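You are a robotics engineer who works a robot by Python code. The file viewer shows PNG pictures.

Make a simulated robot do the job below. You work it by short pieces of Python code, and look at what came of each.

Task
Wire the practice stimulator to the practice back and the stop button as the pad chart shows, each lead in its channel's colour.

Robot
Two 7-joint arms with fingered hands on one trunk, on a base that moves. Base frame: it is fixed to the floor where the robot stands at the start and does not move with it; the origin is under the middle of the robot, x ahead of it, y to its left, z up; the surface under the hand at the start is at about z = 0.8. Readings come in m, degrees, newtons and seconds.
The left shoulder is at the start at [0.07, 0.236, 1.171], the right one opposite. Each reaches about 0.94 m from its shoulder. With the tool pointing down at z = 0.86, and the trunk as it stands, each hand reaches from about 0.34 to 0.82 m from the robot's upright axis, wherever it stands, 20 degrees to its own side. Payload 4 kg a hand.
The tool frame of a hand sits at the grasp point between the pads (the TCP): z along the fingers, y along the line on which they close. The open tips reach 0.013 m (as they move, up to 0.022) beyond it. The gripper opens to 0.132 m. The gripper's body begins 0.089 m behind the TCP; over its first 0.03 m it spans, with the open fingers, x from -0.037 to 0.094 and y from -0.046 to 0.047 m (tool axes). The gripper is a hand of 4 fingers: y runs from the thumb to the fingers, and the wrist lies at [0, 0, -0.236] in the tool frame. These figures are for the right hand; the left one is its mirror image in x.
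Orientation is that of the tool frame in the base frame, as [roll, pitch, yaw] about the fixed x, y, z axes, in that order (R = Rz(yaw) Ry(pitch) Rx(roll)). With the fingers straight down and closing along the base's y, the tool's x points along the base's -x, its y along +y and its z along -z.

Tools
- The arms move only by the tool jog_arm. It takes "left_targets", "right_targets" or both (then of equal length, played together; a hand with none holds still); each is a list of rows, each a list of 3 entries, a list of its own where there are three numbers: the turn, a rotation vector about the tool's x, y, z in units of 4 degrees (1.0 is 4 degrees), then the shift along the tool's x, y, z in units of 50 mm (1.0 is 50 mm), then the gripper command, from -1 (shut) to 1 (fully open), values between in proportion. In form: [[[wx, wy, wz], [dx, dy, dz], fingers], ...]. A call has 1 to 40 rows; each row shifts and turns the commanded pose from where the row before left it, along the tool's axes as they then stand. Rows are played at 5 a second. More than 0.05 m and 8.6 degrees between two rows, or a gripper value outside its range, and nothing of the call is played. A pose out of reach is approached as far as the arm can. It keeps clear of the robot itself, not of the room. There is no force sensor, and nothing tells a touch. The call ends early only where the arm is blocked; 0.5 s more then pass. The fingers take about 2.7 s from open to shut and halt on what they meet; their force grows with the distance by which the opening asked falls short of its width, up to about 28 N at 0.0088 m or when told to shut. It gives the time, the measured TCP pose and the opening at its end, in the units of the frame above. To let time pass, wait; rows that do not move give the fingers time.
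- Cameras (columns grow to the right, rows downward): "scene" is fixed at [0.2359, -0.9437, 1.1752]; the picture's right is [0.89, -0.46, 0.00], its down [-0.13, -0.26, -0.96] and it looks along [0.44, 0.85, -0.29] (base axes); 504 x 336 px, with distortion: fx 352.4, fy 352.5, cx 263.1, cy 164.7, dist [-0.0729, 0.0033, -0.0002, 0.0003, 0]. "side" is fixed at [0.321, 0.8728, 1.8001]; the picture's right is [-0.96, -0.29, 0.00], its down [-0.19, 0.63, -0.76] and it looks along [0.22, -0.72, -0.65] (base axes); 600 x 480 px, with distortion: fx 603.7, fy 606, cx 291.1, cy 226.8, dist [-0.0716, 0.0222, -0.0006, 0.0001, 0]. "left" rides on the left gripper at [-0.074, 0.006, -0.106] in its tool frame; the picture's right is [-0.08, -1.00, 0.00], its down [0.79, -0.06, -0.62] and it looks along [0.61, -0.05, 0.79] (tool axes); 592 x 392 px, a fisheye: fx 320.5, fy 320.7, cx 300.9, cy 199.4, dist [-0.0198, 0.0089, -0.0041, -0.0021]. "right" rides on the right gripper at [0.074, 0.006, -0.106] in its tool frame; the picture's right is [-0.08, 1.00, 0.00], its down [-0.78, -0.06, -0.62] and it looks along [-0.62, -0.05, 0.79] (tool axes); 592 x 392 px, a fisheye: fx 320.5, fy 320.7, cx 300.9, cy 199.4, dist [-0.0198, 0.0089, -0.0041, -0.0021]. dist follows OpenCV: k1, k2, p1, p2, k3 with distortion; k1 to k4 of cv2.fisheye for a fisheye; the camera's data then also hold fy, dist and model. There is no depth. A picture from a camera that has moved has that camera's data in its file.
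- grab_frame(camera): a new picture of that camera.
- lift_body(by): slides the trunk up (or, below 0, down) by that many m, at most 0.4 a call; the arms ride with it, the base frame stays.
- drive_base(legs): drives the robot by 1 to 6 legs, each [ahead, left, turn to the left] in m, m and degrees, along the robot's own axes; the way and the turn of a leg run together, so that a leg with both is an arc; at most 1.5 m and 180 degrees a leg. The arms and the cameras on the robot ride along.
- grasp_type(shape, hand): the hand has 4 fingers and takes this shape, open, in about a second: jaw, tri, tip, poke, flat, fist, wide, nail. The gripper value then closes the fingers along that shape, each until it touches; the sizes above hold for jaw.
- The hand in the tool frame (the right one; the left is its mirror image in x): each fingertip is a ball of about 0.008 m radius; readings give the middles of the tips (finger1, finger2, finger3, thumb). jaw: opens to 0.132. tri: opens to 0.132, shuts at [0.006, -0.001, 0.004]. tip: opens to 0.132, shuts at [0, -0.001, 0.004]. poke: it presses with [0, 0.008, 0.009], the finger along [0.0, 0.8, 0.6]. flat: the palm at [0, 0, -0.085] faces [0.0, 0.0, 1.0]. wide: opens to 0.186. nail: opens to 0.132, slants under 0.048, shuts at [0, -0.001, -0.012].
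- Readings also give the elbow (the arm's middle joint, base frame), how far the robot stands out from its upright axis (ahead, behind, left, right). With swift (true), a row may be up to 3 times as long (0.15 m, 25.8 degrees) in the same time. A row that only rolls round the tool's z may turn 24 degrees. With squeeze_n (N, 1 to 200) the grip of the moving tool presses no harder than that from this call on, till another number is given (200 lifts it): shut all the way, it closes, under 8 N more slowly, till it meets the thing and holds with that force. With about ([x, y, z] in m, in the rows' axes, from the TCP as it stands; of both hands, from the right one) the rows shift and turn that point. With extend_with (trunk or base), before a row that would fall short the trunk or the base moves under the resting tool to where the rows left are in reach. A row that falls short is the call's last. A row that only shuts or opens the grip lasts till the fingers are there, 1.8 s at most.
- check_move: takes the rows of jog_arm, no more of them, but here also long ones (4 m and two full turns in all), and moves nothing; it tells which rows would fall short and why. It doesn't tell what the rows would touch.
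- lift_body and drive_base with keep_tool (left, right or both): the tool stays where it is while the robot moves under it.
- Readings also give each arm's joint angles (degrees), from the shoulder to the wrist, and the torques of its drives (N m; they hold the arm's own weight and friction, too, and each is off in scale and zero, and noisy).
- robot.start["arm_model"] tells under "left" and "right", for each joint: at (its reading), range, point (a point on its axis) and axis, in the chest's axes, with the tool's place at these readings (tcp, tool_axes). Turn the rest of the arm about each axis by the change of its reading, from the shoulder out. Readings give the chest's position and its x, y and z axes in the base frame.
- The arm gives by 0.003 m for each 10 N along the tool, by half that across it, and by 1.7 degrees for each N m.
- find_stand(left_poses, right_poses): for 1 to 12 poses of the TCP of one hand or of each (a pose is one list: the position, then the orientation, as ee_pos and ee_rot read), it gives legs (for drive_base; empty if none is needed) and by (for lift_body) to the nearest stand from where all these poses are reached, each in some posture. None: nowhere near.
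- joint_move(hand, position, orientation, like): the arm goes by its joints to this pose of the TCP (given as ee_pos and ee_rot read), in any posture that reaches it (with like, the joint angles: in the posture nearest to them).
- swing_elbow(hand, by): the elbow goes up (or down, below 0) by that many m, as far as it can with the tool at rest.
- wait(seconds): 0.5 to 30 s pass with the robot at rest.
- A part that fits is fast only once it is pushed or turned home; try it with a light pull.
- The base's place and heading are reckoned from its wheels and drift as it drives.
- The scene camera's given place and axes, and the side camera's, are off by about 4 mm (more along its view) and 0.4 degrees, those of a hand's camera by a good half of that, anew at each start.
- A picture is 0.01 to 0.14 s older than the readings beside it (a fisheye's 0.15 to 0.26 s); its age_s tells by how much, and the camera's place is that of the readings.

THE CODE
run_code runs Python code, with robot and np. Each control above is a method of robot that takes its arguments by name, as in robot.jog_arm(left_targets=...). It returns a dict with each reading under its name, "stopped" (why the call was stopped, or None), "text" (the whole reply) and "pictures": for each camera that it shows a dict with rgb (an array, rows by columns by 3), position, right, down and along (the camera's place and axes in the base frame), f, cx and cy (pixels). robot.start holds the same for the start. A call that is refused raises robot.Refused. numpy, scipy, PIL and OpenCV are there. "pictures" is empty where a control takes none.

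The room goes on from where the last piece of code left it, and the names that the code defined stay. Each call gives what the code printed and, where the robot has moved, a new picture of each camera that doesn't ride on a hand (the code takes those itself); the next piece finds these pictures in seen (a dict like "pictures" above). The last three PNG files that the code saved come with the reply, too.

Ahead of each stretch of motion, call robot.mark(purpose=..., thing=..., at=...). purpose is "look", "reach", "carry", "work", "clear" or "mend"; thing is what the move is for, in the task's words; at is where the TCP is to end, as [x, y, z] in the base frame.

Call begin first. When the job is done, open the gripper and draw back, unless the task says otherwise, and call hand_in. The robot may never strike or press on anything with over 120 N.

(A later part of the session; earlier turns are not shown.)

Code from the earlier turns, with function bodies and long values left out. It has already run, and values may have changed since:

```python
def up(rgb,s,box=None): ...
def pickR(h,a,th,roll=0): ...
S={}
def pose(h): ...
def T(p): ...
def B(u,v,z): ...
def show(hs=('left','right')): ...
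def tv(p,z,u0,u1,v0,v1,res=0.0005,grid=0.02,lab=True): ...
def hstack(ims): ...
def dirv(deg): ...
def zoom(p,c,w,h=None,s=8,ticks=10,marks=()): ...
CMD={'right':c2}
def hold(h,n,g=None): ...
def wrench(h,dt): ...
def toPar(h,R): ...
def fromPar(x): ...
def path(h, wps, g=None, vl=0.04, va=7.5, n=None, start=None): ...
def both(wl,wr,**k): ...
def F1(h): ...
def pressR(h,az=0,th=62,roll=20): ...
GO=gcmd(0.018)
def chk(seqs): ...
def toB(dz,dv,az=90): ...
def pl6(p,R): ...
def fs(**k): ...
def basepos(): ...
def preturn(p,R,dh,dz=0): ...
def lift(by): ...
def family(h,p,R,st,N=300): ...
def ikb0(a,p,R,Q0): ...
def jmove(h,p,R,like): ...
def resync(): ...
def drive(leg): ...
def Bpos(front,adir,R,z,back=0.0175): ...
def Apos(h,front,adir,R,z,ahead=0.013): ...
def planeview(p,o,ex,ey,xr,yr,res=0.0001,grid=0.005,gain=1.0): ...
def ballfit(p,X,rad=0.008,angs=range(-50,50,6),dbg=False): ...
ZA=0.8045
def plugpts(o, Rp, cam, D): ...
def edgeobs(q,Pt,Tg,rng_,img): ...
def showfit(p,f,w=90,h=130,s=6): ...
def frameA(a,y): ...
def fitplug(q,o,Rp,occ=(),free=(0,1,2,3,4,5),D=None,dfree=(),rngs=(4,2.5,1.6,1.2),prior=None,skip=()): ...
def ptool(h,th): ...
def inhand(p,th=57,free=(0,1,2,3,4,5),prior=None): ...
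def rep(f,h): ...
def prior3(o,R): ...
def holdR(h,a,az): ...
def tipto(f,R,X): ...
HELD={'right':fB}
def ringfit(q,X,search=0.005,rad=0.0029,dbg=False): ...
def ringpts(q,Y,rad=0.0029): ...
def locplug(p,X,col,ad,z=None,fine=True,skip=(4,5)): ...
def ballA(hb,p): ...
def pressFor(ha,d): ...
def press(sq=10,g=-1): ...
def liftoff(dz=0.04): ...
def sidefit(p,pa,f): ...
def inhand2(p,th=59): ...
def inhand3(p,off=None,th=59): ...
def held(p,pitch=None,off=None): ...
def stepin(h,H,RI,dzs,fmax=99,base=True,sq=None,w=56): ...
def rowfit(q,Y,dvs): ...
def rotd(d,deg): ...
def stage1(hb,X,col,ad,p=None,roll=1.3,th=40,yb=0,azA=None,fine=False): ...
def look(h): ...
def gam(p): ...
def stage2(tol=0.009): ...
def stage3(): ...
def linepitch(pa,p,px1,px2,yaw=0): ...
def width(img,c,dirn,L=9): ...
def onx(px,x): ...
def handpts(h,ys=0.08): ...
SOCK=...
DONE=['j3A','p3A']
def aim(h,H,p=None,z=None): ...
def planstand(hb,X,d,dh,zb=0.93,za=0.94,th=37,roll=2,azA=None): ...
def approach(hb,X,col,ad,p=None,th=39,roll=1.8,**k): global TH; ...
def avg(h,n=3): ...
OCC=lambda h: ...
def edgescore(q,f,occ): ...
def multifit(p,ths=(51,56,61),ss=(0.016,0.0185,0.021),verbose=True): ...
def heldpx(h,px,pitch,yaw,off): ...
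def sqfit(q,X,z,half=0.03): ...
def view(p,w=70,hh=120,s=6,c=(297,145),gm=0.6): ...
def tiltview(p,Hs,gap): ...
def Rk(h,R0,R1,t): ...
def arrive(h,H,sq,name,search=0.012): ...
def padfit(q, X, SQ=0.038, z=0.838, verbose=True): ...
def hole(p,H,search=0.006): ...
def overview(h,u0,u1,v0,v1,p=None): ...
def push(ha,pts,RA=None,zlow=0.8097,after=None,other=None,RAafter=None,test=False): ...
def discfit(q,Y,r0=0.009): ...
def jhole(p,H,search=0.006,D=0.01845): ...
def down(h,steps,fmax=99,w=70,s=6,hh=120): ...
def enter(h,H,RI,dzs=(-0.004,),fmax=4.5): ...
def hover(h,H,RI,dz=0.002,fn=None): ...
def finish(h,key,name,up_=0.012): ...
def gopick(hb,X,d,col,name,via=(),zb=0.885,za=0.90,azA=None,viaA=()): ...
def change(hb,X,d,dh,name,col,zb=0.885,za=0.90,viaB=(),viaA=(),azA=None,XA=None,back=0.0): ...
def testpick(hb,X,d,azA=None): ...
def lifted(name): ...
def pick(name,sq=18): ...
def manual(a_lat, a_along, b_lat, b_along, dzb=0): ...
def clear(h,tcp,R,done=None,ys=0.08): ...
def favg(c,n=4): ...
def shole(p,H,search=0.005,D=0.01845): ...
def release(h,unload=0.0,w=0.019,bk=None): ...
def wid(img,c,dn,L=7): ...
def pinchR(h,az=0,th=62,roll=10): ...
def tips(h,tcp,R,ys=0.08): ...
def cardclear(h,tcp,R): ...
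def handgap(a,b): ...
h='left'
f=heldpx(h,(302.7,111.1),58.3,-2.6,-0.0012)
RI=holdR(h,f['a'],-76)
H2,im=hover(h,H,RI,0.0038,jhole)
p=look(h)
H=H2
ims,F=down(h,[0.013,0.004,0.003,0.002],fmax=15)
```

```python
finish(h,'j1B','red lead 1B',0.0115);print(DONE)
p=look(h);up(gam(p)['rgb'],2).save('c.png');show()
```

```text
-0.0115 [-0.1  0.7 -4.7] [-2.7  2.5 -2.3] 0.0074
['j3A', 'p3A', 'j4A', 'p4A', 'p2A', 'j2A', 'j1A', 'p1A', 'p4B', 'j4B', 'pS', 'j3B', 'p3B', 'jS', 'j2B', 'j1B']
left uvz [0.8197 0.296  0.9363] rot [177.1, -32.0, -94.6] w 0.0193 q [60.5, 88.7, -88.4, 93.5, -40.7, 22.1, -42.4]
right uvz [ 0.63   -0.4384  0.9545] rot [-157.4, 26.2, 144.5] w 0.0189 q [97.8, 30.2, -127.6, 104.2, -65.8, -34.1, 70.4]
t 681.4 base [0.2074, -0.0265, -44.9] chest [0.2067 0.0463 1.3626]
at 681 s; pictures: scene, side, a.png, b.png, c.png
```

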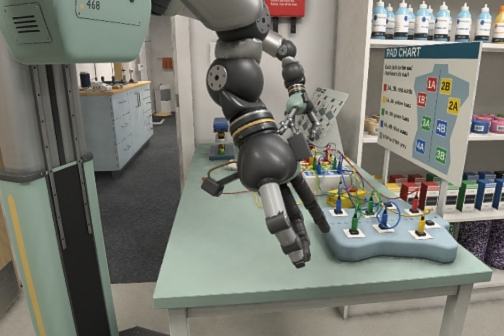

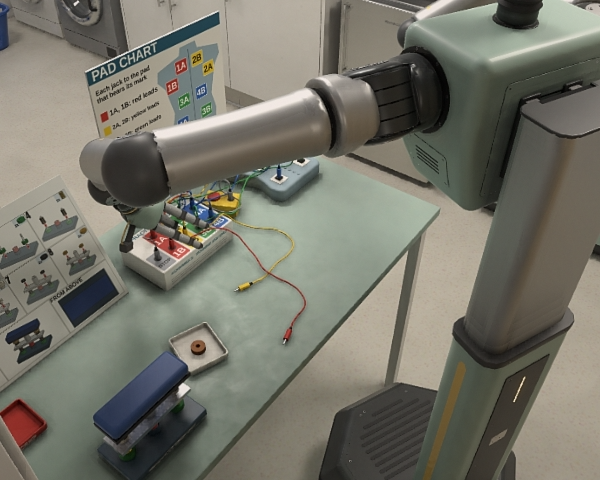

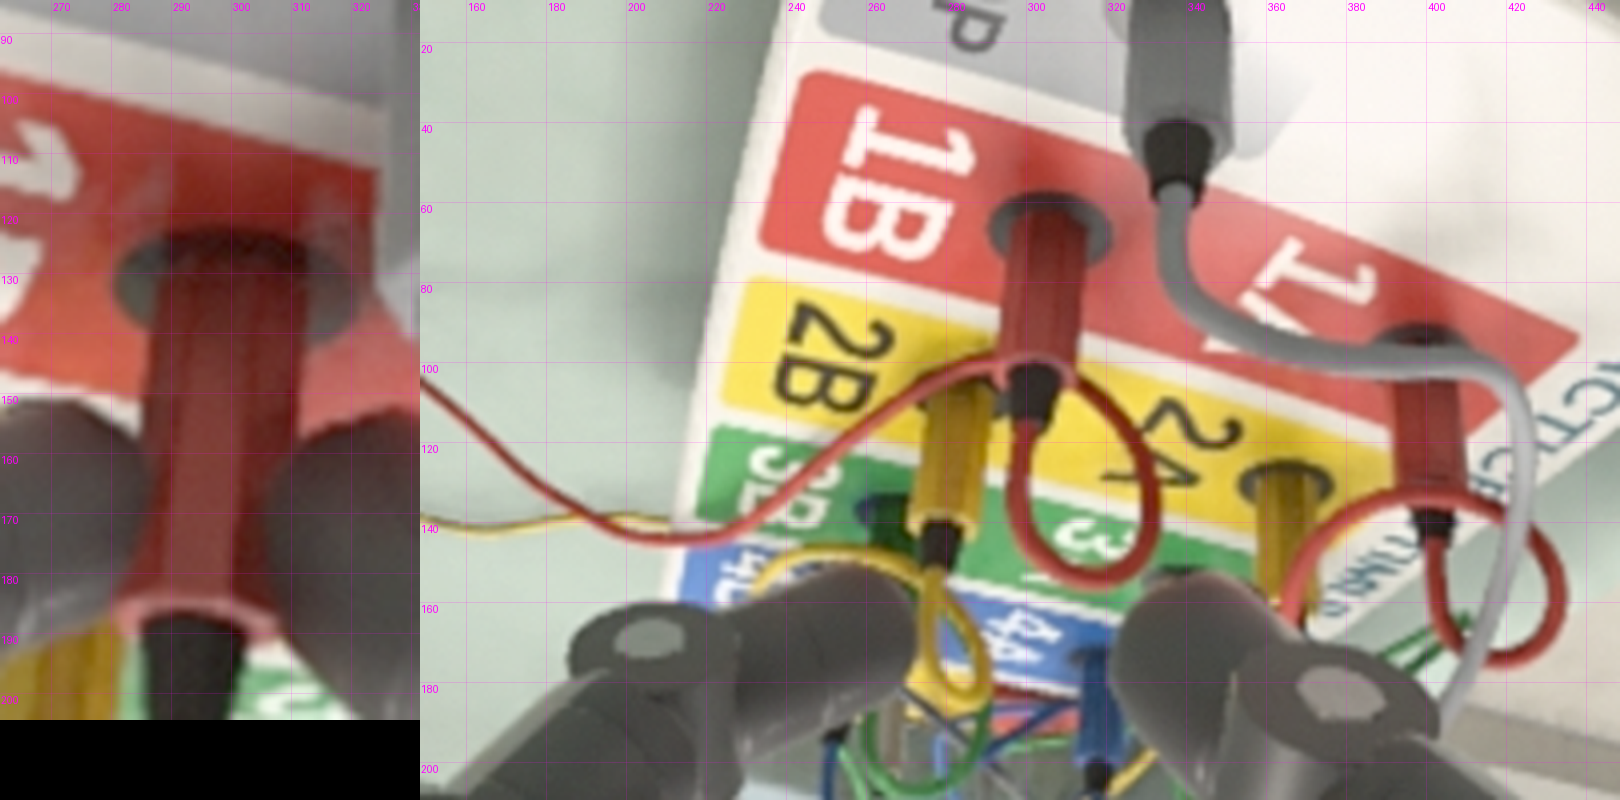

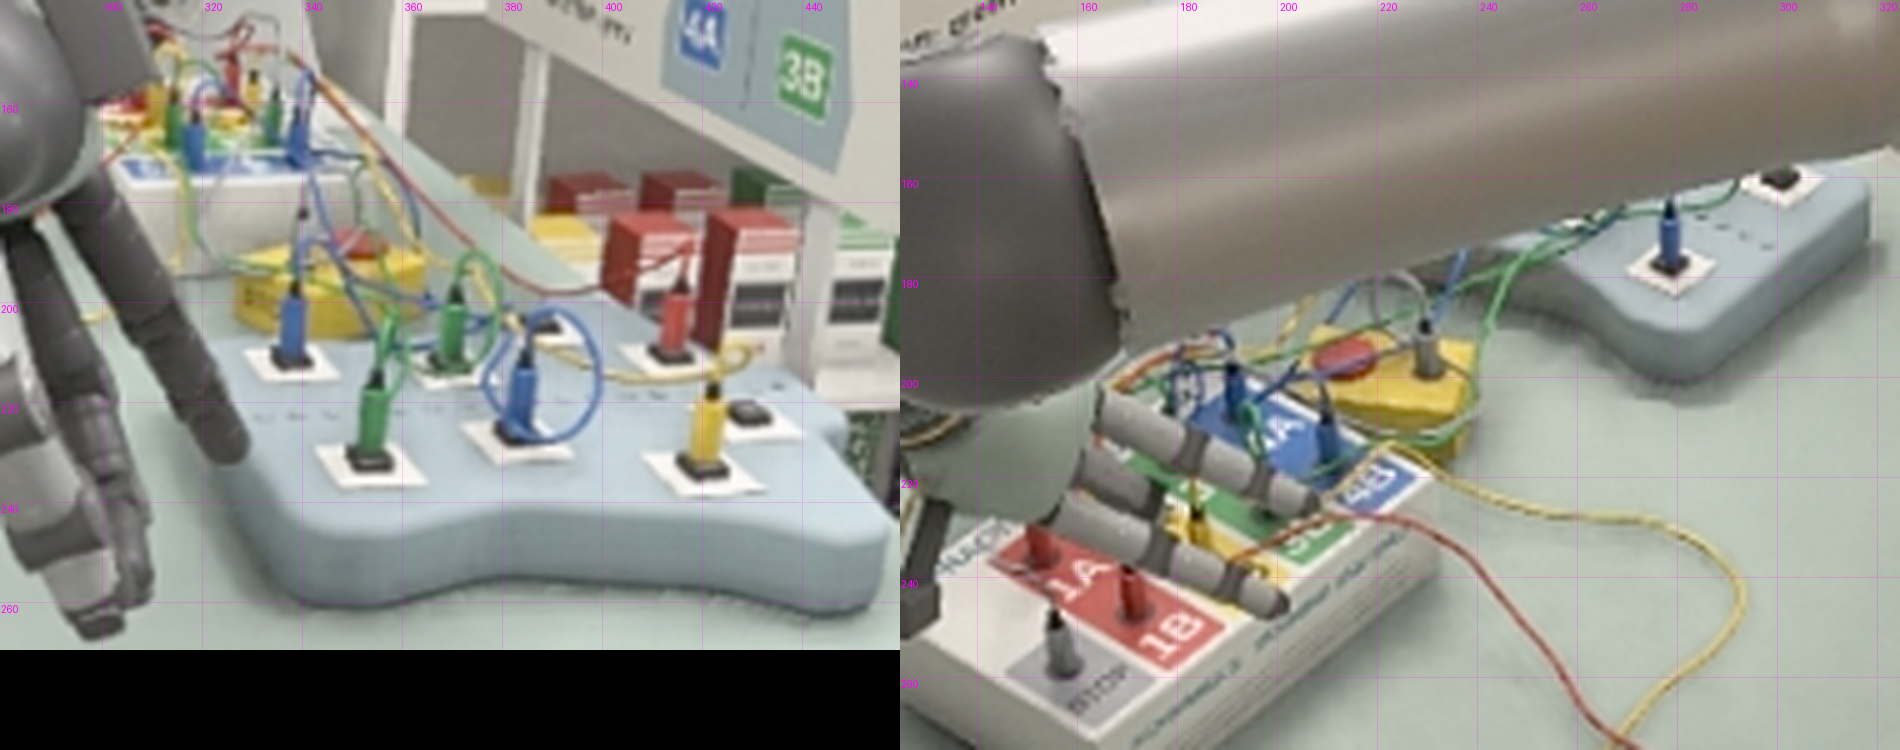

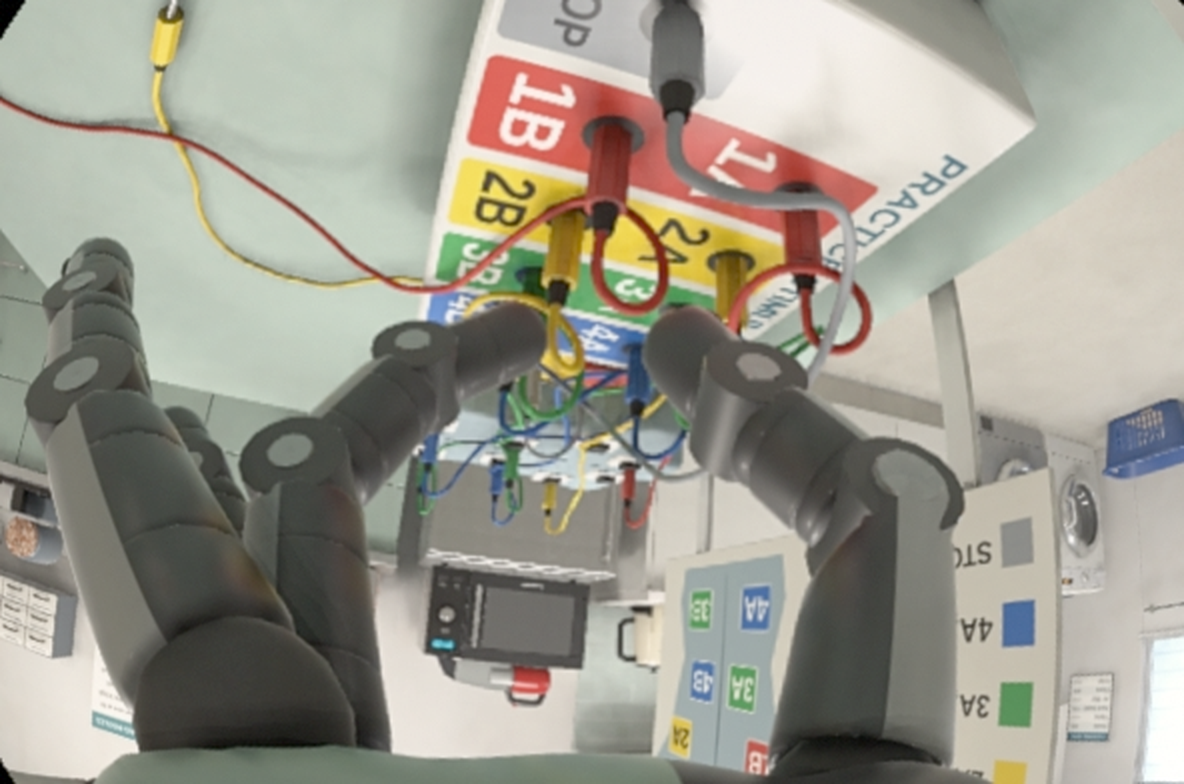

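```python
import inspect
sd=favg('side');sc=favg('scene')
tv(sd,0.804,0.40,1.0,-0.32,0.72,0.0008,0.05).save('a.png')
up(gam(sd)['rgb'],2).save('b.png')
up(gam(sc)['rgb'],2).save('c.png')
print(T(pose('left')[0]),T(pose('right')[0]),DONE)
```

```text
[0.8197 0.296  0.9363] [ 0.63   -0.4384  0.9545] ['j3A', 'p3A', 'j4A', 'p4A', 'p2A', 'j2A', 'j1A', 'p1A', 'p4B', 'j4B', 'pS', 'j3B', 'p3B', 'jS', 'j2B', 'j1B']
at 681 s; pictures: a.png, b.png, c.png
```

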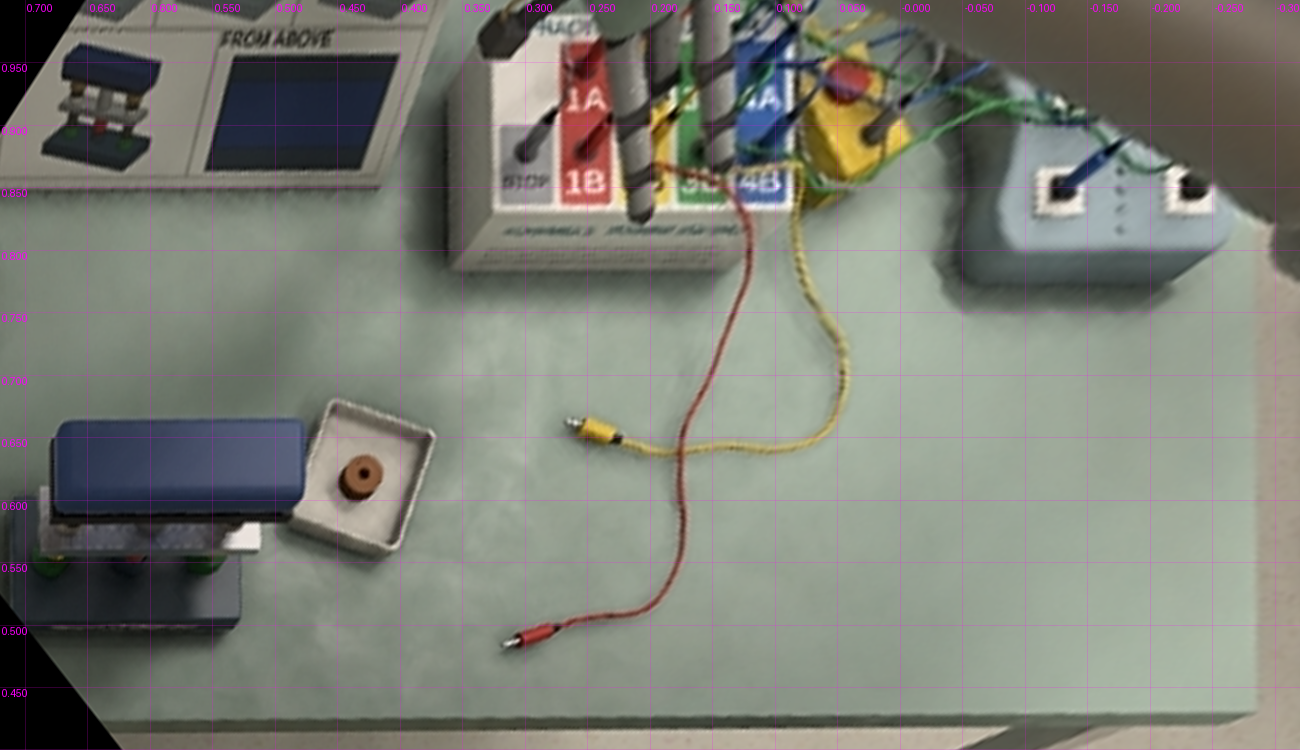

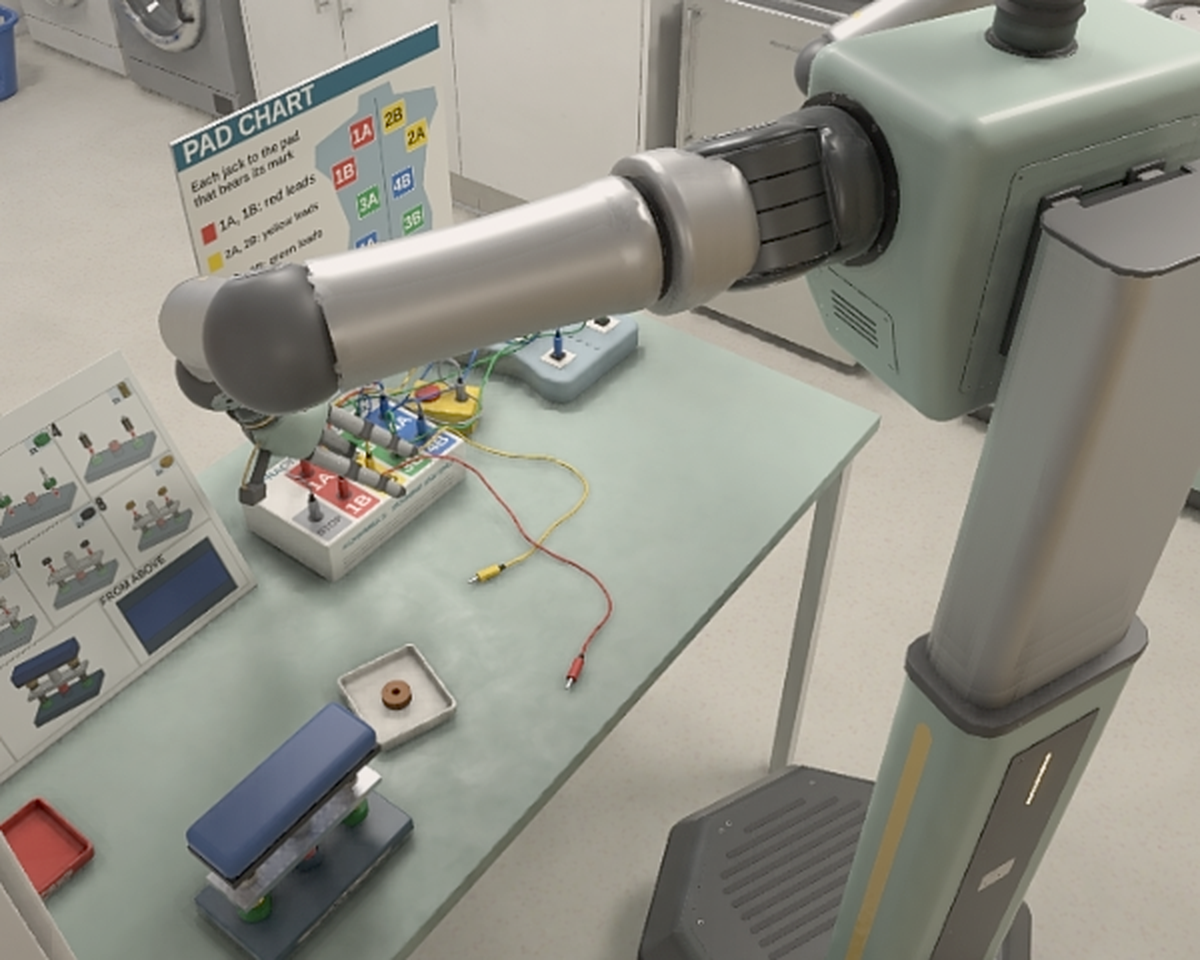

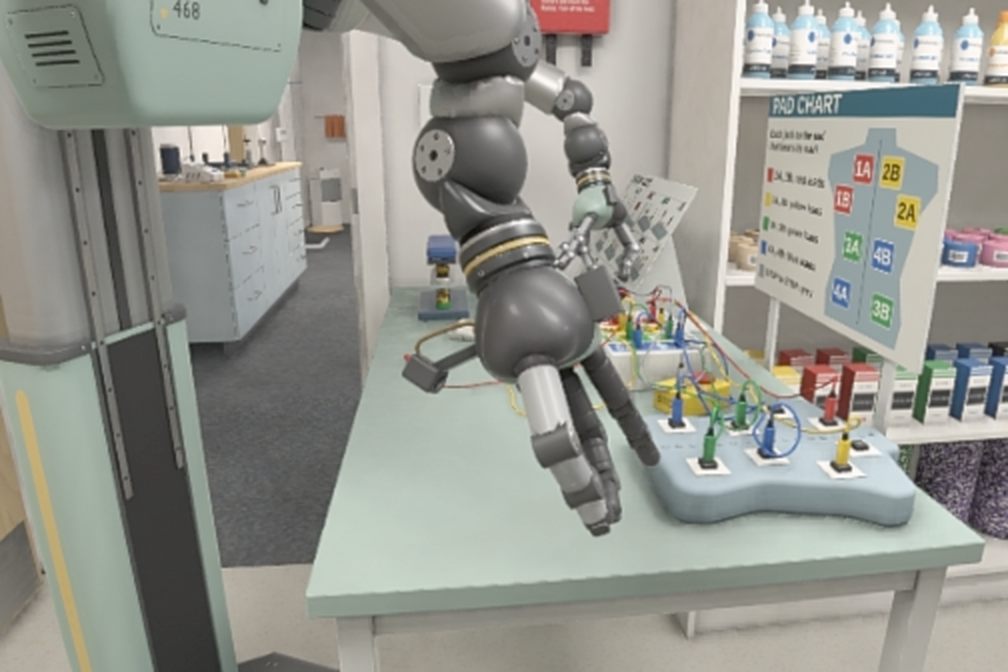

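```python
X=B(0.482,0.288,ZA);d=dirv(109)
(pB,RB),(pA,RA)=planstand('right',X,d,47,zb=0.885,za=0.90,th=39,roll=1.8,azA=None)
print(T(pB),toPar('right',RB),T(pA),toPar('left',RA))
print(toPar('right',CMD['right'][1]),toPar('left',CMD['left'][1]))
print({k:v for k,v in S.items() if k not in('text','pictures')})
```

```text
[0.5655 0.0015 0.8885] [ 24.7127 -30.216  -27.3625] [0.6589 0.1215 0.9351] [  -9.21    -32.6583 -123.0346]
[-33.2578  -6.7323  69.7287] [ -31.2426    5.9012 -165.2622]
{'stopped': None, 't': 681.4, 'left_ee_pos': [0.8715, -0.0098, 0.9363], 'left_ee_rot': [177.1, -32.0, -94.6], 'left_grip_width': 0.0193, 'left_shape': 'tip', 'left_fingertips': [[-0.0224, 0.1011, -0.0115], [-0.0006, 0.0171, 0.0047], [0.0229, 0.0994, -0.009], [0.0003, -0.0199, 0.0041]], 'left_joint angles': [60.5, 88.7, -88.4, 93.5, -40.7, 22.1, -42.4], 'left_joint torques': [9.47, 8.3, 9.2, -0.68, 0.47, 0.8, -0.08], 'left_elbow': [0.6915, 0.3096, 1.3437], 'right_ee_pos': [0.4366, -0.6313, 0.9545], 'right_ee_rot': [-157.4, 26.2, 144.5], 'right_grip_width': 0.0189, 'right_shape': 'tip', 'right_fingertips': [[0.0229, 0.1028, -0.0125], [0.0003, 0.0174, 0.0053], [-0.0234, 0.1037, -0.0115], [0.0003, -0.0198, 0.0024]], 'right_joint angles': [97.8, 30.2, -127.6, 104.2, -65.8, -34.1, 70.4], 'right_joint torques': [20.98, -1.83, 6.57, 0.07, 0.0, -0.49, -0.11], 'right_elbow': [0.1996, -0.5727, 1.3861], 'trunk travel left (down, up)': [-0.84, 0.1], 'robot x, y, heading': [0.2074, -0.0265, -44.9], 'stands out': [0.619, 0.288, 0.64, 0.467], 'chest position': [0.2098, -0.029, 1.3626], 'chest axes': [[0.7069, -0.7073, -0.0031], [0.7073, 0.7069, -0.0013], [0.0031, -0.0012, 1.0]], 'arm_model': {'left': {'at': [139.62, 21.87, -98.7, 110.48, -83.65, 46.46, -92.33], 'range': [[-66.0, 170.0], [-23.0, 147.0], [-147.0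, 147.0], [2.0, 144.0], [-84.0, 84.0], [-115.0, 115.0], [-172.0, 172.0]], 'point': [[0.0665, 0.1632, 0.0003], [0.0665, 0.2365, 0.0003], [0.1289, 0.2754, 0.0741], [0.2857, 0.3373, 0.2521], [0.3412, 0.0609, 0.2539], [0.3983, 0.0632, 0.2001], [0.3985, 0.0632, 0.1451]], 'axis': [[0.0, -1.0, 0.0008], [-0.7637, 0.0005, 0.6456], [-0.5991, -0.3731, -0.7084], [0.7185, 0.1398, -0.6813], [-0.6849, -0.0287, -0.7281], [-0.0411, 0.9992, -0.0007], [-0.0047, 0.0005, 1.0]], 'slides': [False, False, False, False, False, False, False], 'tcp': [0.3994, 0.0631, -0.0362], 'tool_axes': [[-1.0, -0.0004, -0.0047], [-0.0004, 1.0, -0.0005], [0.0047, -0.0005, -1.0]]}, 'right': {'at': [-19.83, 146.44, 23.88, 98.3, -70.81, 49.49, 39.9], 'range': [[-66.0, 170.0], [-23.0, 147.0], [-147.0, 147.0], [2.0, 144.0], [-84.0, 84.0], [-115.0, 115.0], [-172.0, 172.0]], 'point': [[0.0665, -0.1613, 0.0006], [0.0665, -0.2346, 0.0007], [0.0957, -0.2921, 0.0825], [0.1933, -0.4158, 0.2704], [0.4545, -0.3156, 0.2356], [0.493, -0.3614, 0.1849], [0.4933, -0.3615, 0.1299]], 'axis': [[0.0, -1.0, 0.0008], [-0.9417, 0.0003, 0.3365], [0.2804, -0.5522, 0.7852], [-0.2112, 0.7625, 0.6116], [0.4126, -0.4977, 0.7629], [0.7675, 0.6411, 0.0032], [0.005, -0.001, -1.0]], 'slides': [False, False, False, False, False, False, False], 'tcp': [0.4942, -0.3617, -0.0515], 'tool_axes': [[-1.0, 0.0004, -0.005], [0.0005, 1.0, -0.001], [0.005, -0.001, -1.0]]}}, "right joints allow a turn about the tool's z of": [110.0, -250.0], "left joints allow a turn about the tool's z of": [130.0, -210.0]}
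at 681 s; pictures: none, as the robot has not moved
```

```python
fr=X+d*0.0134;RB0=pickR('right',d,39,1.8);RA0=pressFor('left',d)
wb=[(B(0.61,-0.22,0.93),Rk('right',CMD['right'][1],RB,0.5)),(pB,RB)]+[preturn(Bpos(fr,d,RB0,z,0.018),RB0,47) for z in(0.83,0.811,0.85)]
wa=[(B(0.77,0.27,0.98),Rk('left',CMD['left'][1],RA,0.2)),(pA,RA)]+[preturn(Apos('left',fr,d,RA0,z),RA0,47) for z in(0.83,0.81,0.885)]
sq=both(wa,wb,g=GO,vl=0.045);print(len(sq['left']),chk(sq))
sq=both(wa[:2],wb[:2],g=GO,vl=0.045)
for a,b in zip(sq['left'],sq['right']):
    print(T(a[0]).round(3),T(b[0]).round(3),round(handgap(a,b),3),clear('left',a[0],a[1],ys=0.1))
print(tips('left',Apos('left',fr,d,RA0,0.81),RA0,0.1));print(tips('right',Bpos(fr,d,RB0,0.811,0.018),RB0,0.1))
print(T(Apos('left',fr,d,RA0,0.81)+RA0@[0,0,-0.236]))
```

```text
21 every row is in reach
[0.817 0.291 0.945] [ 0.63  -0.428  0.954] 0.561 thumb 38(j1B) | f2 40(j1B) | spare_lo 89(stim) | spare_hi 103(stim) | cam 111(jS)
[0.804 0.286 0.957] [ 0.628 -0.403  0.952] 0.527 thumb 50(j1B) | f2 56(j1B) | spare_lo 106(stim) | spare_hi 118(stim) | cam 125(jS)
[0.791 0.28  0.969] [ 0.627 -0.379  0.95 ] 0.493 thumb 63(j1B) | f2 72(j1B) | spare_lo 123(stim) | spare_hi 133(stim) | cam 140(jS)
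[0.777 0.273 0.979] [ 0.625 -0.354  0.947] 0.46 thumb 76(j1B) | f2 87(j1B) | spare_lo 137(stim) | spare_hi 145(stim) | cam 155(jS)
[0.764 0.267 0.98 ] [ 0.623 -0.329  0.944] 0.428 thumb 84(j1B) | f2 97(j1B) | spare_lo 145(stim) | spare_hi 150(stim) | cam 166(jS)
[0.752 0.26  0.98 ] [ 0.621 -0.305  0.941] 0.397 thumb 91(j1B) | f2 104(j2B) | spare_lo 152(stim) | spare_hi 153(stim) | cam 176(jS)
[0.74  0.252 0.98 ] [ 0.618 -0.28   0.938] 0.368 thumb 99(j2B) | f2 110(j2B) | spare_lo 158(stim) | spare_hi 157(stim) | cam 186(jS)
[0.729 0.243 0.979] [ 0.615 -0.256  0.935] 0.34 thumb 105(j2B) | f2 118(j2B) | spare_lo 164(stim) | spare_hi 160(stim) | cam 197(jS)
[0.719 0.234 0.978] [ 0.612 -0.231  0.932] 0.308 thumb 111(j2B) | f2 123(stim) | spare_lo 169(stim) | spare_hi 162(stim) | cam 206(stim)
[0.709 0.224 0.977] [ 0.608 -0.207  0.928] 0.276 thumb 118(j2B) | f2 127(stim) | spare_lo 173(stim) | spare_hi 164(stim) | cam 214(stim)
[0.7   0.213 0.975] [ 0.604 -0.182  0.924] 0.245 thumb 123(stim) | f2 130(stim) | spare_lo 176(stim) | spare_hi 165(stim) | cam 222(stim)
[0.692 0.202 0.973] [ 0.599 -0.157  0.92 ] 0.214 thumb 126(stim) | f2 132(stim) | spare_lo 179(stim) | spare_hi 165(stim) | cam 228(stim)
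[0.684 0.191 0.97 ] [ 0.595 -0.133  0.916] 0.184 thumb 128(stim) | f2 134(stim) | spare_lo 180(stim) | spare_hi 165(stim) | cam 233(stim)
[0.677 0.179 0.966] [ 0.59  -0.108  0.911] 0.157 thumb 129(stim) | f2 135(stim) | spare_lo 180(stim) | spare_hi 164(stim) | cam 238(stim)
[0.672 0.167 0.961] [ 0.585 -0.083  0.906] 0.13 thumb 130(stim) | f2 136(stim) | spare_lo 180(stim) | spare_hi 164(stim) | cam 241(stim)
[0.667 0.154 0.955] [ 0.58  -0.058  0.901] 0.103 thumb 129(stim) | f2 135(stim) | spare_lo 179(stim) | spare_hi 164(stim) | cam 243(stim)
[0.663 0.141 0.947] [ 0.574 -0.033  0.896] 0.08 thumb 128(stim) | f2 133(stim) | spare_lo 179(stim) | spare_hi 165(stim) | cam 243(stim)
[0.66  0.127 0.939] [ 0.568 -0.009  0.891] 0.054 thumb 126(stim) | f2 130(stim) | spare_lo 179(stim) | spare_hi 154(back) | cam 243(stim)
[0.659 0.121 0.935] [0.566 0.001 0.888] 0.041 thumb 124(stim) | f2 129(stim) | spare_lo 179(stim) | spare_hi 148(back) | cam 242(stim)
thumb [0.464 0.425 0.846]; f2 [0.472 0.405 0.837]; spare_lo [0.478 0.321 0.798]; spare_hi [0.519 0.328 0.819]; cam [0.366 0.35  0.898]
thumb [0.471 0.279 0.811]; f2 [0.494 0.288 0.811]; spare_lo [0.572 0.332 0.83 ]; spare_hi [0.585 0.299 0.801]; cam [0.489 0.273 0.944]
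[0.3851 0.3087 1.041 ]
at 681 s; pictures: scene, side
```

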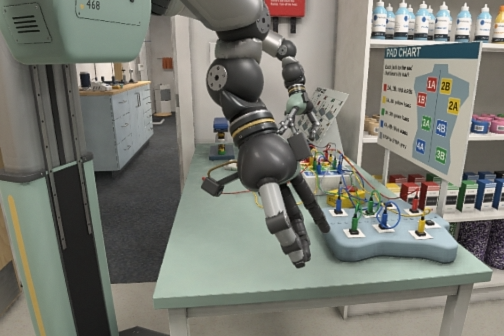

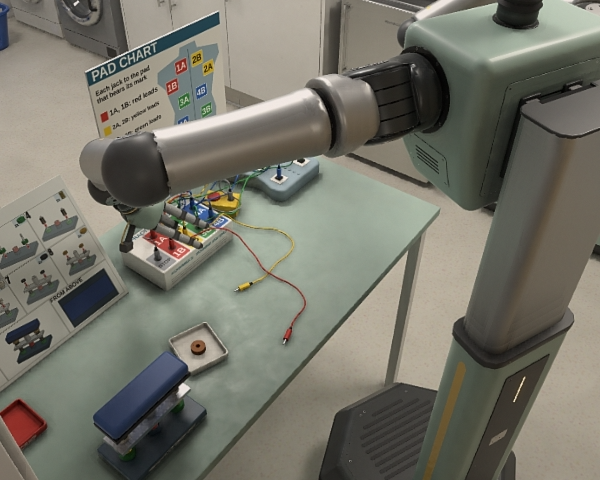

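```python
res=change('right',X,d,47,'red lead 1B','r',viaB=[(B(0.61,-0.22,0.93),0.5)],viaA=[(B(0.77,0.27,0.98),0.2)])
p=look('right');t=T(X);p=overview('right',t[0]-0.10,t[0]+0.16,t[1]-0.12,t[1]+0.12,p);C,d2,f=locplug(p,X,'r',d,fine=False)
```

```text
pre B [0.5655 0.0015 0.8885] A [0.6589 0.1215 0.9351]
19 every row is in reach
left err mm [-3.6  0.6 -0.9] deg [-0.03  0.37 -0.74] w 0.0187 q [  96.   13. -145.  138.  -84.  -50.  128.]
right err mm [-2.6  1.1 -0.5] deg [-0.09 -0.27 -0.12] w 0.0189 q [  59.   28. -102.  114.  -32.  -27.  153.]
resync [-5.2 -1.2 -0.7] [0.39 1.02]
base [0.2037 0.0489 0.    ] 22.4
None
 plug [0.4801 0.2932 0.8045] dir 108.9 size [10.8 27.9] rms None
 plug [0.4801 0.2932 0.8045] dir 108.7 size [10.9 27.8] rms None
at 689 s; pictures: scene, side, a.png
```

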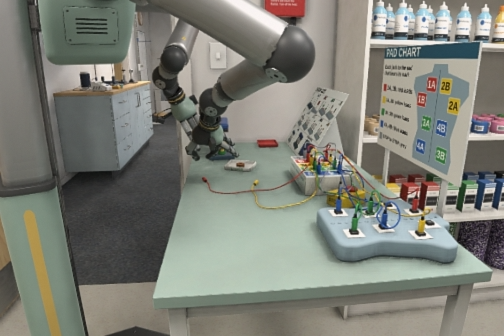

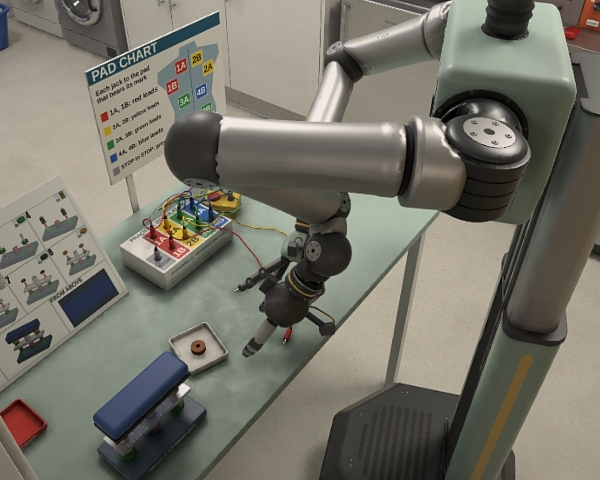

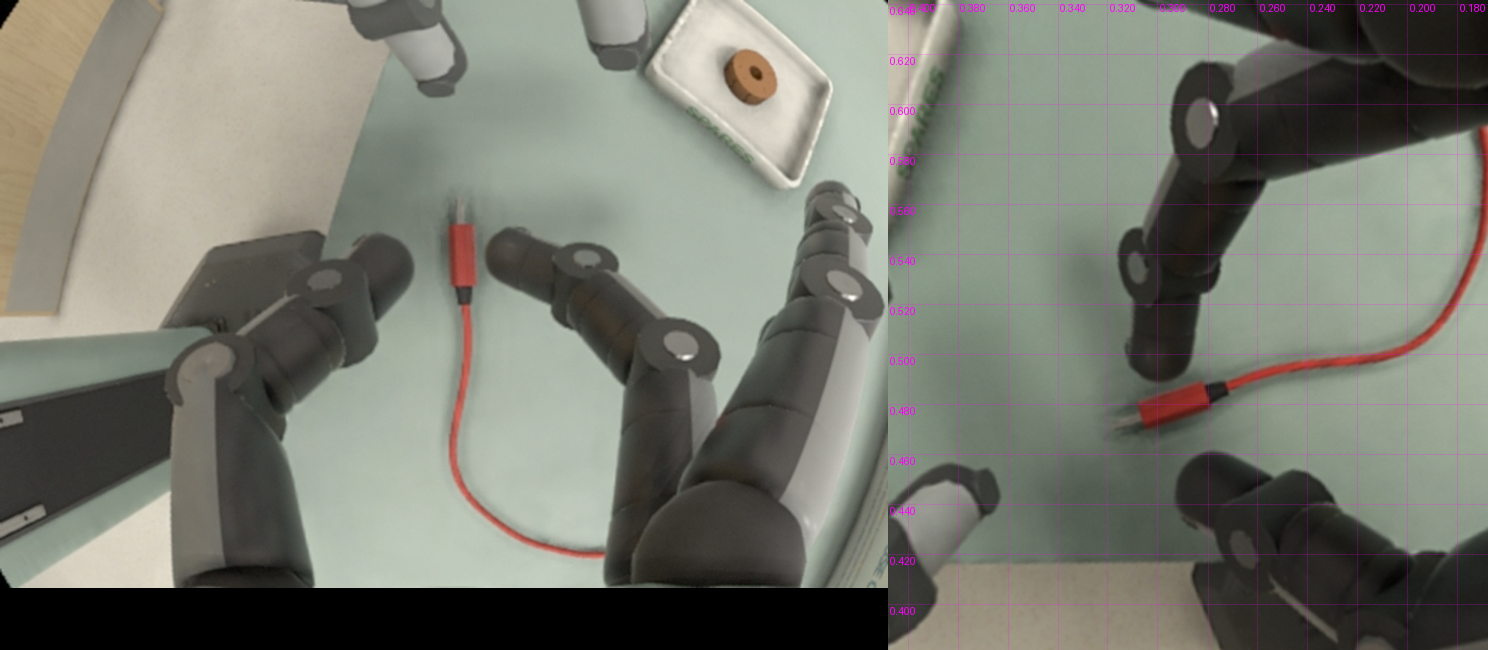

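```python
t=testpick('right',C,d2);print(t)
if t.startswith('every'):
    robot.mark(purpose='reach',thing='red lead 1B',at=(C+[0,0,0.007]).round(3).tolist())
    print(approach('right',C,'r',d2,p))
```

```text
every row is in reach
 plug [0.4801 0.2933 0.8045] dir 108.6 size [10.9 27.8] rms None
 plug [0.48   0.2921 0.8045] dir 109.4 size [11.4 27.8] rms 0.46
 ball off mm [-1.5 -0.4]
 F [ 0.1  0.6 -0.3] dz [np.float64(0.8), np.float64(-0.7)]
 plug [0.48   0.2926 0.8045] dir 110.0 size [11.3 27.8] rms 0.59
 ball off mm [-2.1  1. ]
 corr B [ 0.1  0.5 -1. ] A [ 0.4 -1.1  0. ]
True
at 693 s; pictures: scene, side, a.png
```

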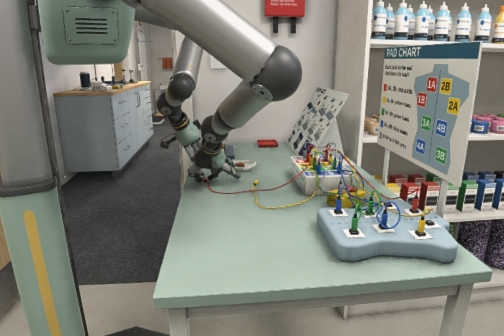

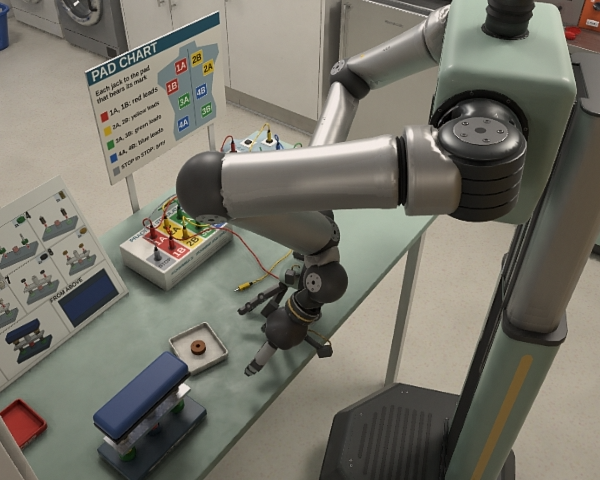

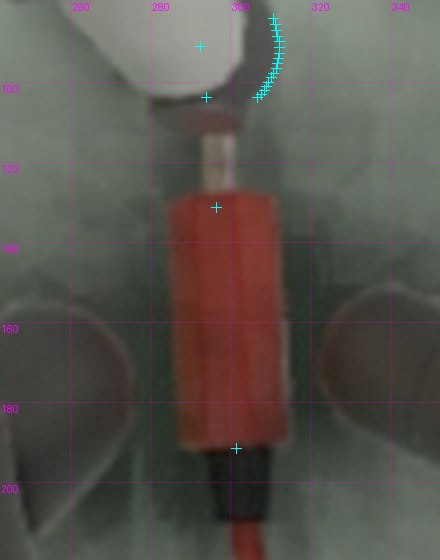

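```python
print(pick('red lead 1B'))
```

```text
left err mm [-0.8  1.1  1. ] deg [-0.32  0.68 -0.25] w 0.0187 q [  84.   11. -147.  122.  -75.  -56.  116.]
right err mm [ 1.1  1.9 -0.1] deg [-0.13 -0.19  0.3 ] w 0.0089 q [  53.   25. -105.  102.  -23.  -24.  143.]
[[0.023, 0.0909, -0.003], [0.0003, 0.0106, 0.0054], [-0.0234, 0.0933, -0.0041], [-0.0002, -0.011, 0.0034]]
 s 20.6 off -1.4
pitch 55.6 yaw -0.1 pinch in plug frame mm [-19.1  -0.6   1.2] tip [19.7  0.4 31.1] rms 0.46 sd [0.4 0.2 0.7 1.1 0.9 0.3]
left err mm [-1.5  1.6  0.6] deg [-0.17  0.46 -0.26] w 0.0187 q [  96.    8. -146.  135.  -80.  -48.  127.]
right err mm [ 0.8 -0.3  0.3] deg [-0.13 -0.29  0.3 ] w 0.0074 q [  56.   26. -102.  109.  -28.  -26.  149.]
[[0.0234, 0.0783, 0.0028], [-0.0004, 0.0125, 0.0055], [-0.0228, 0.0873, -0.0012], [0.0002, -0.0129, 0.0039]]
pitch 55.8 yaw 0.3 pinch in plug frame mm [-19.5  -0.3   1.1] tip [19.8  0.4 31.6] rms 0.26 sd [0.5 0.1 0.8 1.2 0.9 0.2]
pitch 57.1 yaw 0.4 pinch in plug frame mm [-17.6  -0.3  -3.5] tip [14.3  0.6 32.9] rms 0.24 sd [0.1 0.2 1.1 0.7]
tipc [0.0175 0.0003 0.0327]
0.633 pitch 55.7 yaw 0.2 pinch in plug frame mm [-19.5  -0.4   1.1] tip [19.8  0.4 31.6] rms 0.24 sd [0.6 0.1 0.8 1.1 1.  0.2]
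0.63 pitch 55.5 yaw 0.3 pinch in plug frame mm [-19.6  -0.4   0.9] tip [19.8  0.4 31.7] rms 0.26 sd [0.6 0.2 0.8 1.2 1.  0.2]
0.63 pitch 55.6 yaw 0.3 pinch in plug frame mm [-19.6  -0.4   0.9] tip [19.8  0.4 31.7] rms 0.26 sd [0.6 0.2 0.8 1.1 1.  0.2]
0.619 pitch 53.7 yaw 0.5 pinch in plug frame mm [-18.7  -0.6   2. ] tip [21.   0.6 29.7] rms 0.28 sd [0.4 0.1 0.6 1.  1.2 0.3]
True
at 697 s; pictures: scene, side, a.png, b.png
```

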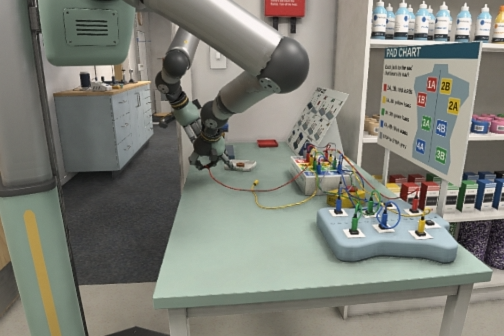

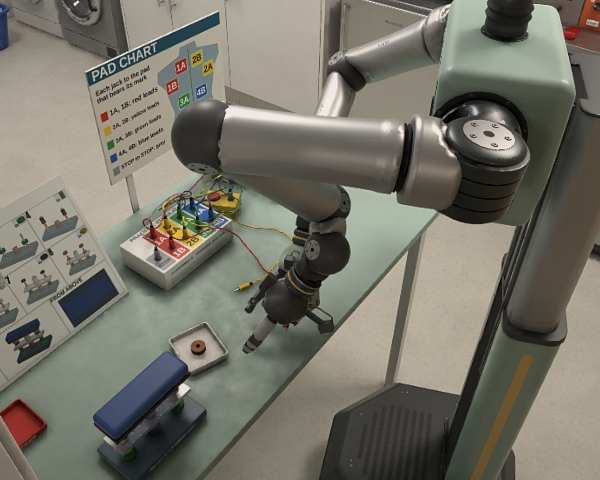

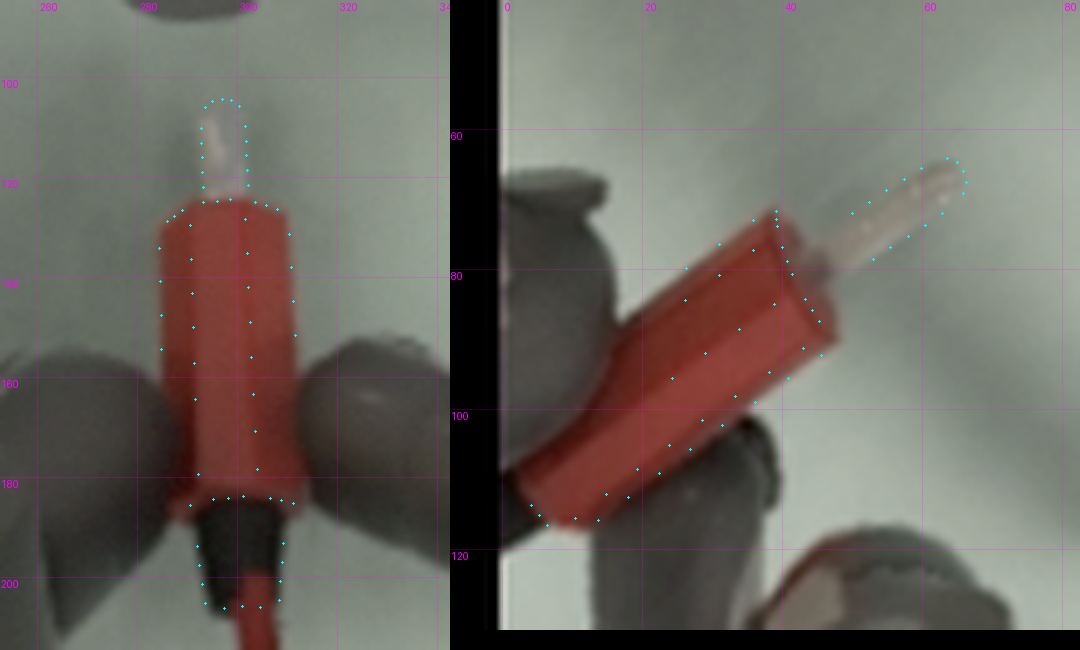

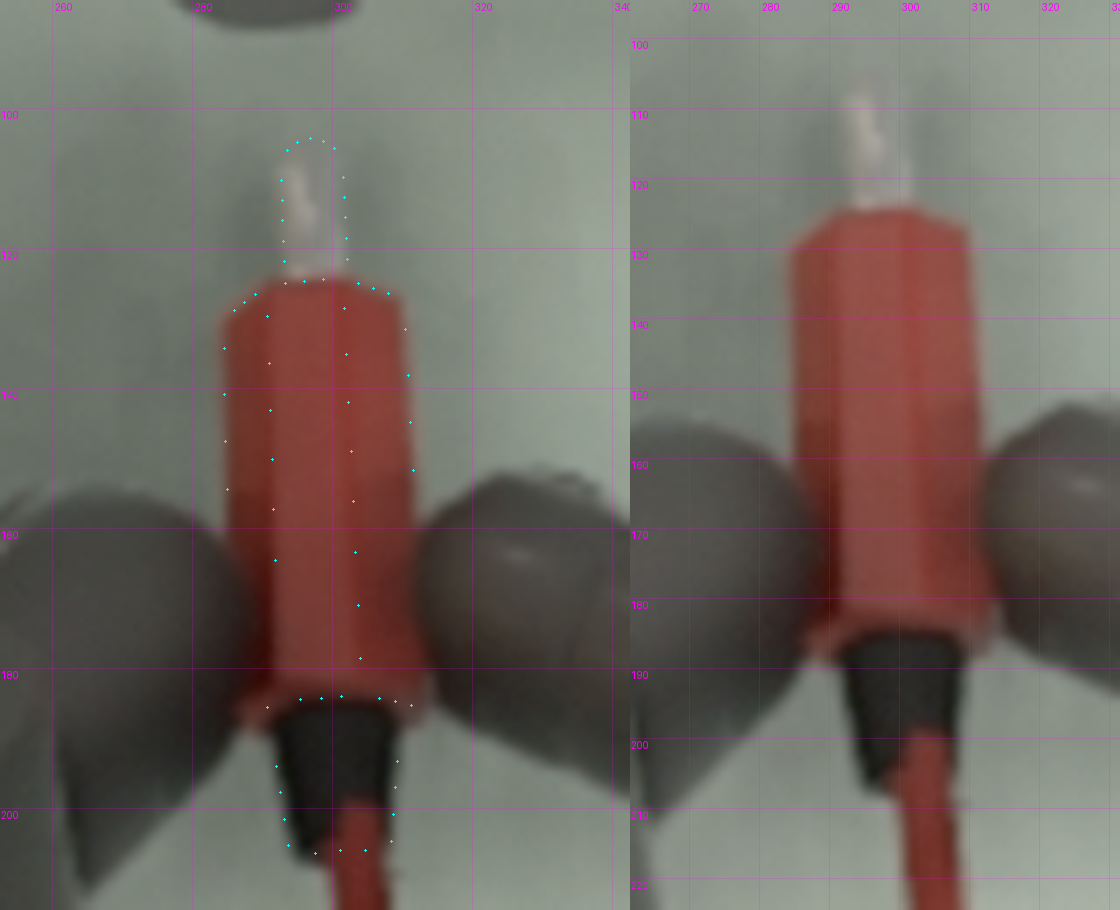

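```python
h='right';f=heldpx(h,(297.0,108.3),57.5,0.3,-0.0022);HELD[h]=f
print({k:np.round(v,3) for k,v in SOCK.items()})
H=B(*SOCK['p1B'])
for az in range(-20,100,8):
    RI=holdR(h,f['a'],az);tg=tipto(f,RI,H-[0,0,0.017]);print(az,T(tg).round(3),clear(h,tg,RI,ys=0.083))
sd=favg('side');sc=favg('scene')
hstack([zoom(gam(sc),(340,185),260,150,5,20)]).save('a.png');hstack([zoom(gam(sd),(215,225),200,170,5,20)]).save('b.png')
```

```text
tipc [16.8  0.2 35. ]
{'j4A': array([0.886, 0.145, 0.858]), 'j3A': array([0.886, 0.19 , 0.858]), 'j2A': array([0.886, 0.235, 0.858]), 'j1A': array([0.886, 0.28 , 0.858]), 'j4B': array([0.823, 0.145, 0.858]), 'j3B': array([0.823, 0.19 , 0.858]), 'j2B': array([0.823, 0.235, 0.858]), 'j1B': array([0.823, 0.28 , 0.858]), 'jS': array([0.823, 0.325, 0.858]), 'p4A': array([ 0.804, -0.085,  0.846]), 'p3A': array([ 0.874, -0.098,  0.846]), 'p1B': array([ 0.938, -0.059,  0.846]), 'p1A': array([ 0.984, -0.103,  0.846]), 'p2B': array([ 0.986, -0.168,  0.846]), 'p2A': array([ 0.938, -0.211,  0.846]), 'p4B': array([ 0.875, -0.173,  0.846]), 'p3B': array([ 0.802, -0.187,  0.846]), 'pS': array([0.855, 0.038, 0.833])}
-20 [ 0.934 -0.057  0.87 ] thumb 17(p3A) | f2 17(back) | spare_lo 38(BUTTON) | spare_hi 54(back) | cam 50(pS)
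-12 [ 0.933 -0.058  0.87 ] thumb 17(back) | f2 17(back) | spare_lo 31(BUTTON) | spare_hi 58(back) | cam 44(p4A)
-4 [ 0.933 -0.059  0.87 ] thumb 17(back) | f2 17(back) | spare_lo 24(BUTTON) | spare_hi 61(back) | cam 30(p4A)
4 [ 0.933 -0.059  0.87 ] thumb 17(back) | f2 17(back) | spare_lo 20(BUTTON) | spare_hi 55(BUTTON) | cam 20(p4A)
12 [ 0.933 -0.06   0.87 ] thumb 17(back) | f2 17(back) | spare_lo 20(BUTTON) | spare_hi 46(BUTTON) | cam 15(p4A)
20 [ 0.934 -0.061  0.87 ] thumb 17(back) | f2 17(back) | spare_lo 24(BUTTON) | spare_hi 39(BUTTON) | cam 16(p4A)
28 [ 0.934 -0.061  0.87 ] thumb 17(back) | f2 17(back) | spare_lo 27(pS) | spare_hi 36(BUTTON) | cam 25(p4A)
36 [ 0.934 -0.062  0.87 ] thumb 17(back) | f2 17(back) | spare_lo 25(back) | spare_hi 35(BUTTON) | cam 36(p3A)
44 [ 0.935 -0.062  0.87 ] thumb 17(back) | f2 17(back) | spare_lo 16(back) | spare_hi 34(pS) | cam 32(p4B)
52 [ 0.935 -0.063  0.87 ] thumb 16(p1A) | f2 17(back) | spare_lo 9(back) | spare_hi 32(pS) | cam 21(p4B)
60 [ 0.936 -0.063  0.87 ] thumb 12(p1A) | f2 17(back) | spare_lo 6(back) | spare_hi 34(pS) | cam 14(p4B)
68 [ 0.936 -0.063  0.87 ] thumb 9(p1A) | f2 17(back) | spare_lo 6(back) | spare_hi 36(back) | cam 14(p4B)
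76 [ 0.937 -0.063  0.87 ] thumb 8(p1A) | f2 17(back) | spare_lo 6(back) | spare_hi 32(back) | cam 21(p4B)
84 [ 0.937 -0.064  0.87 ] thumb 9(p1A) | f2 17(back) | spare_lo 0(p3A) | spare_hi 30(back) | cam 25(p2A)
92 [ 0.938 -0.064  0.87 ] thumb 12(p1A) | f2 17(back) | spare_lo -3(p3A) | spare_hi 30(back) | cam 21(p2A)
at 697 s; pictures: a.png, b.png
```

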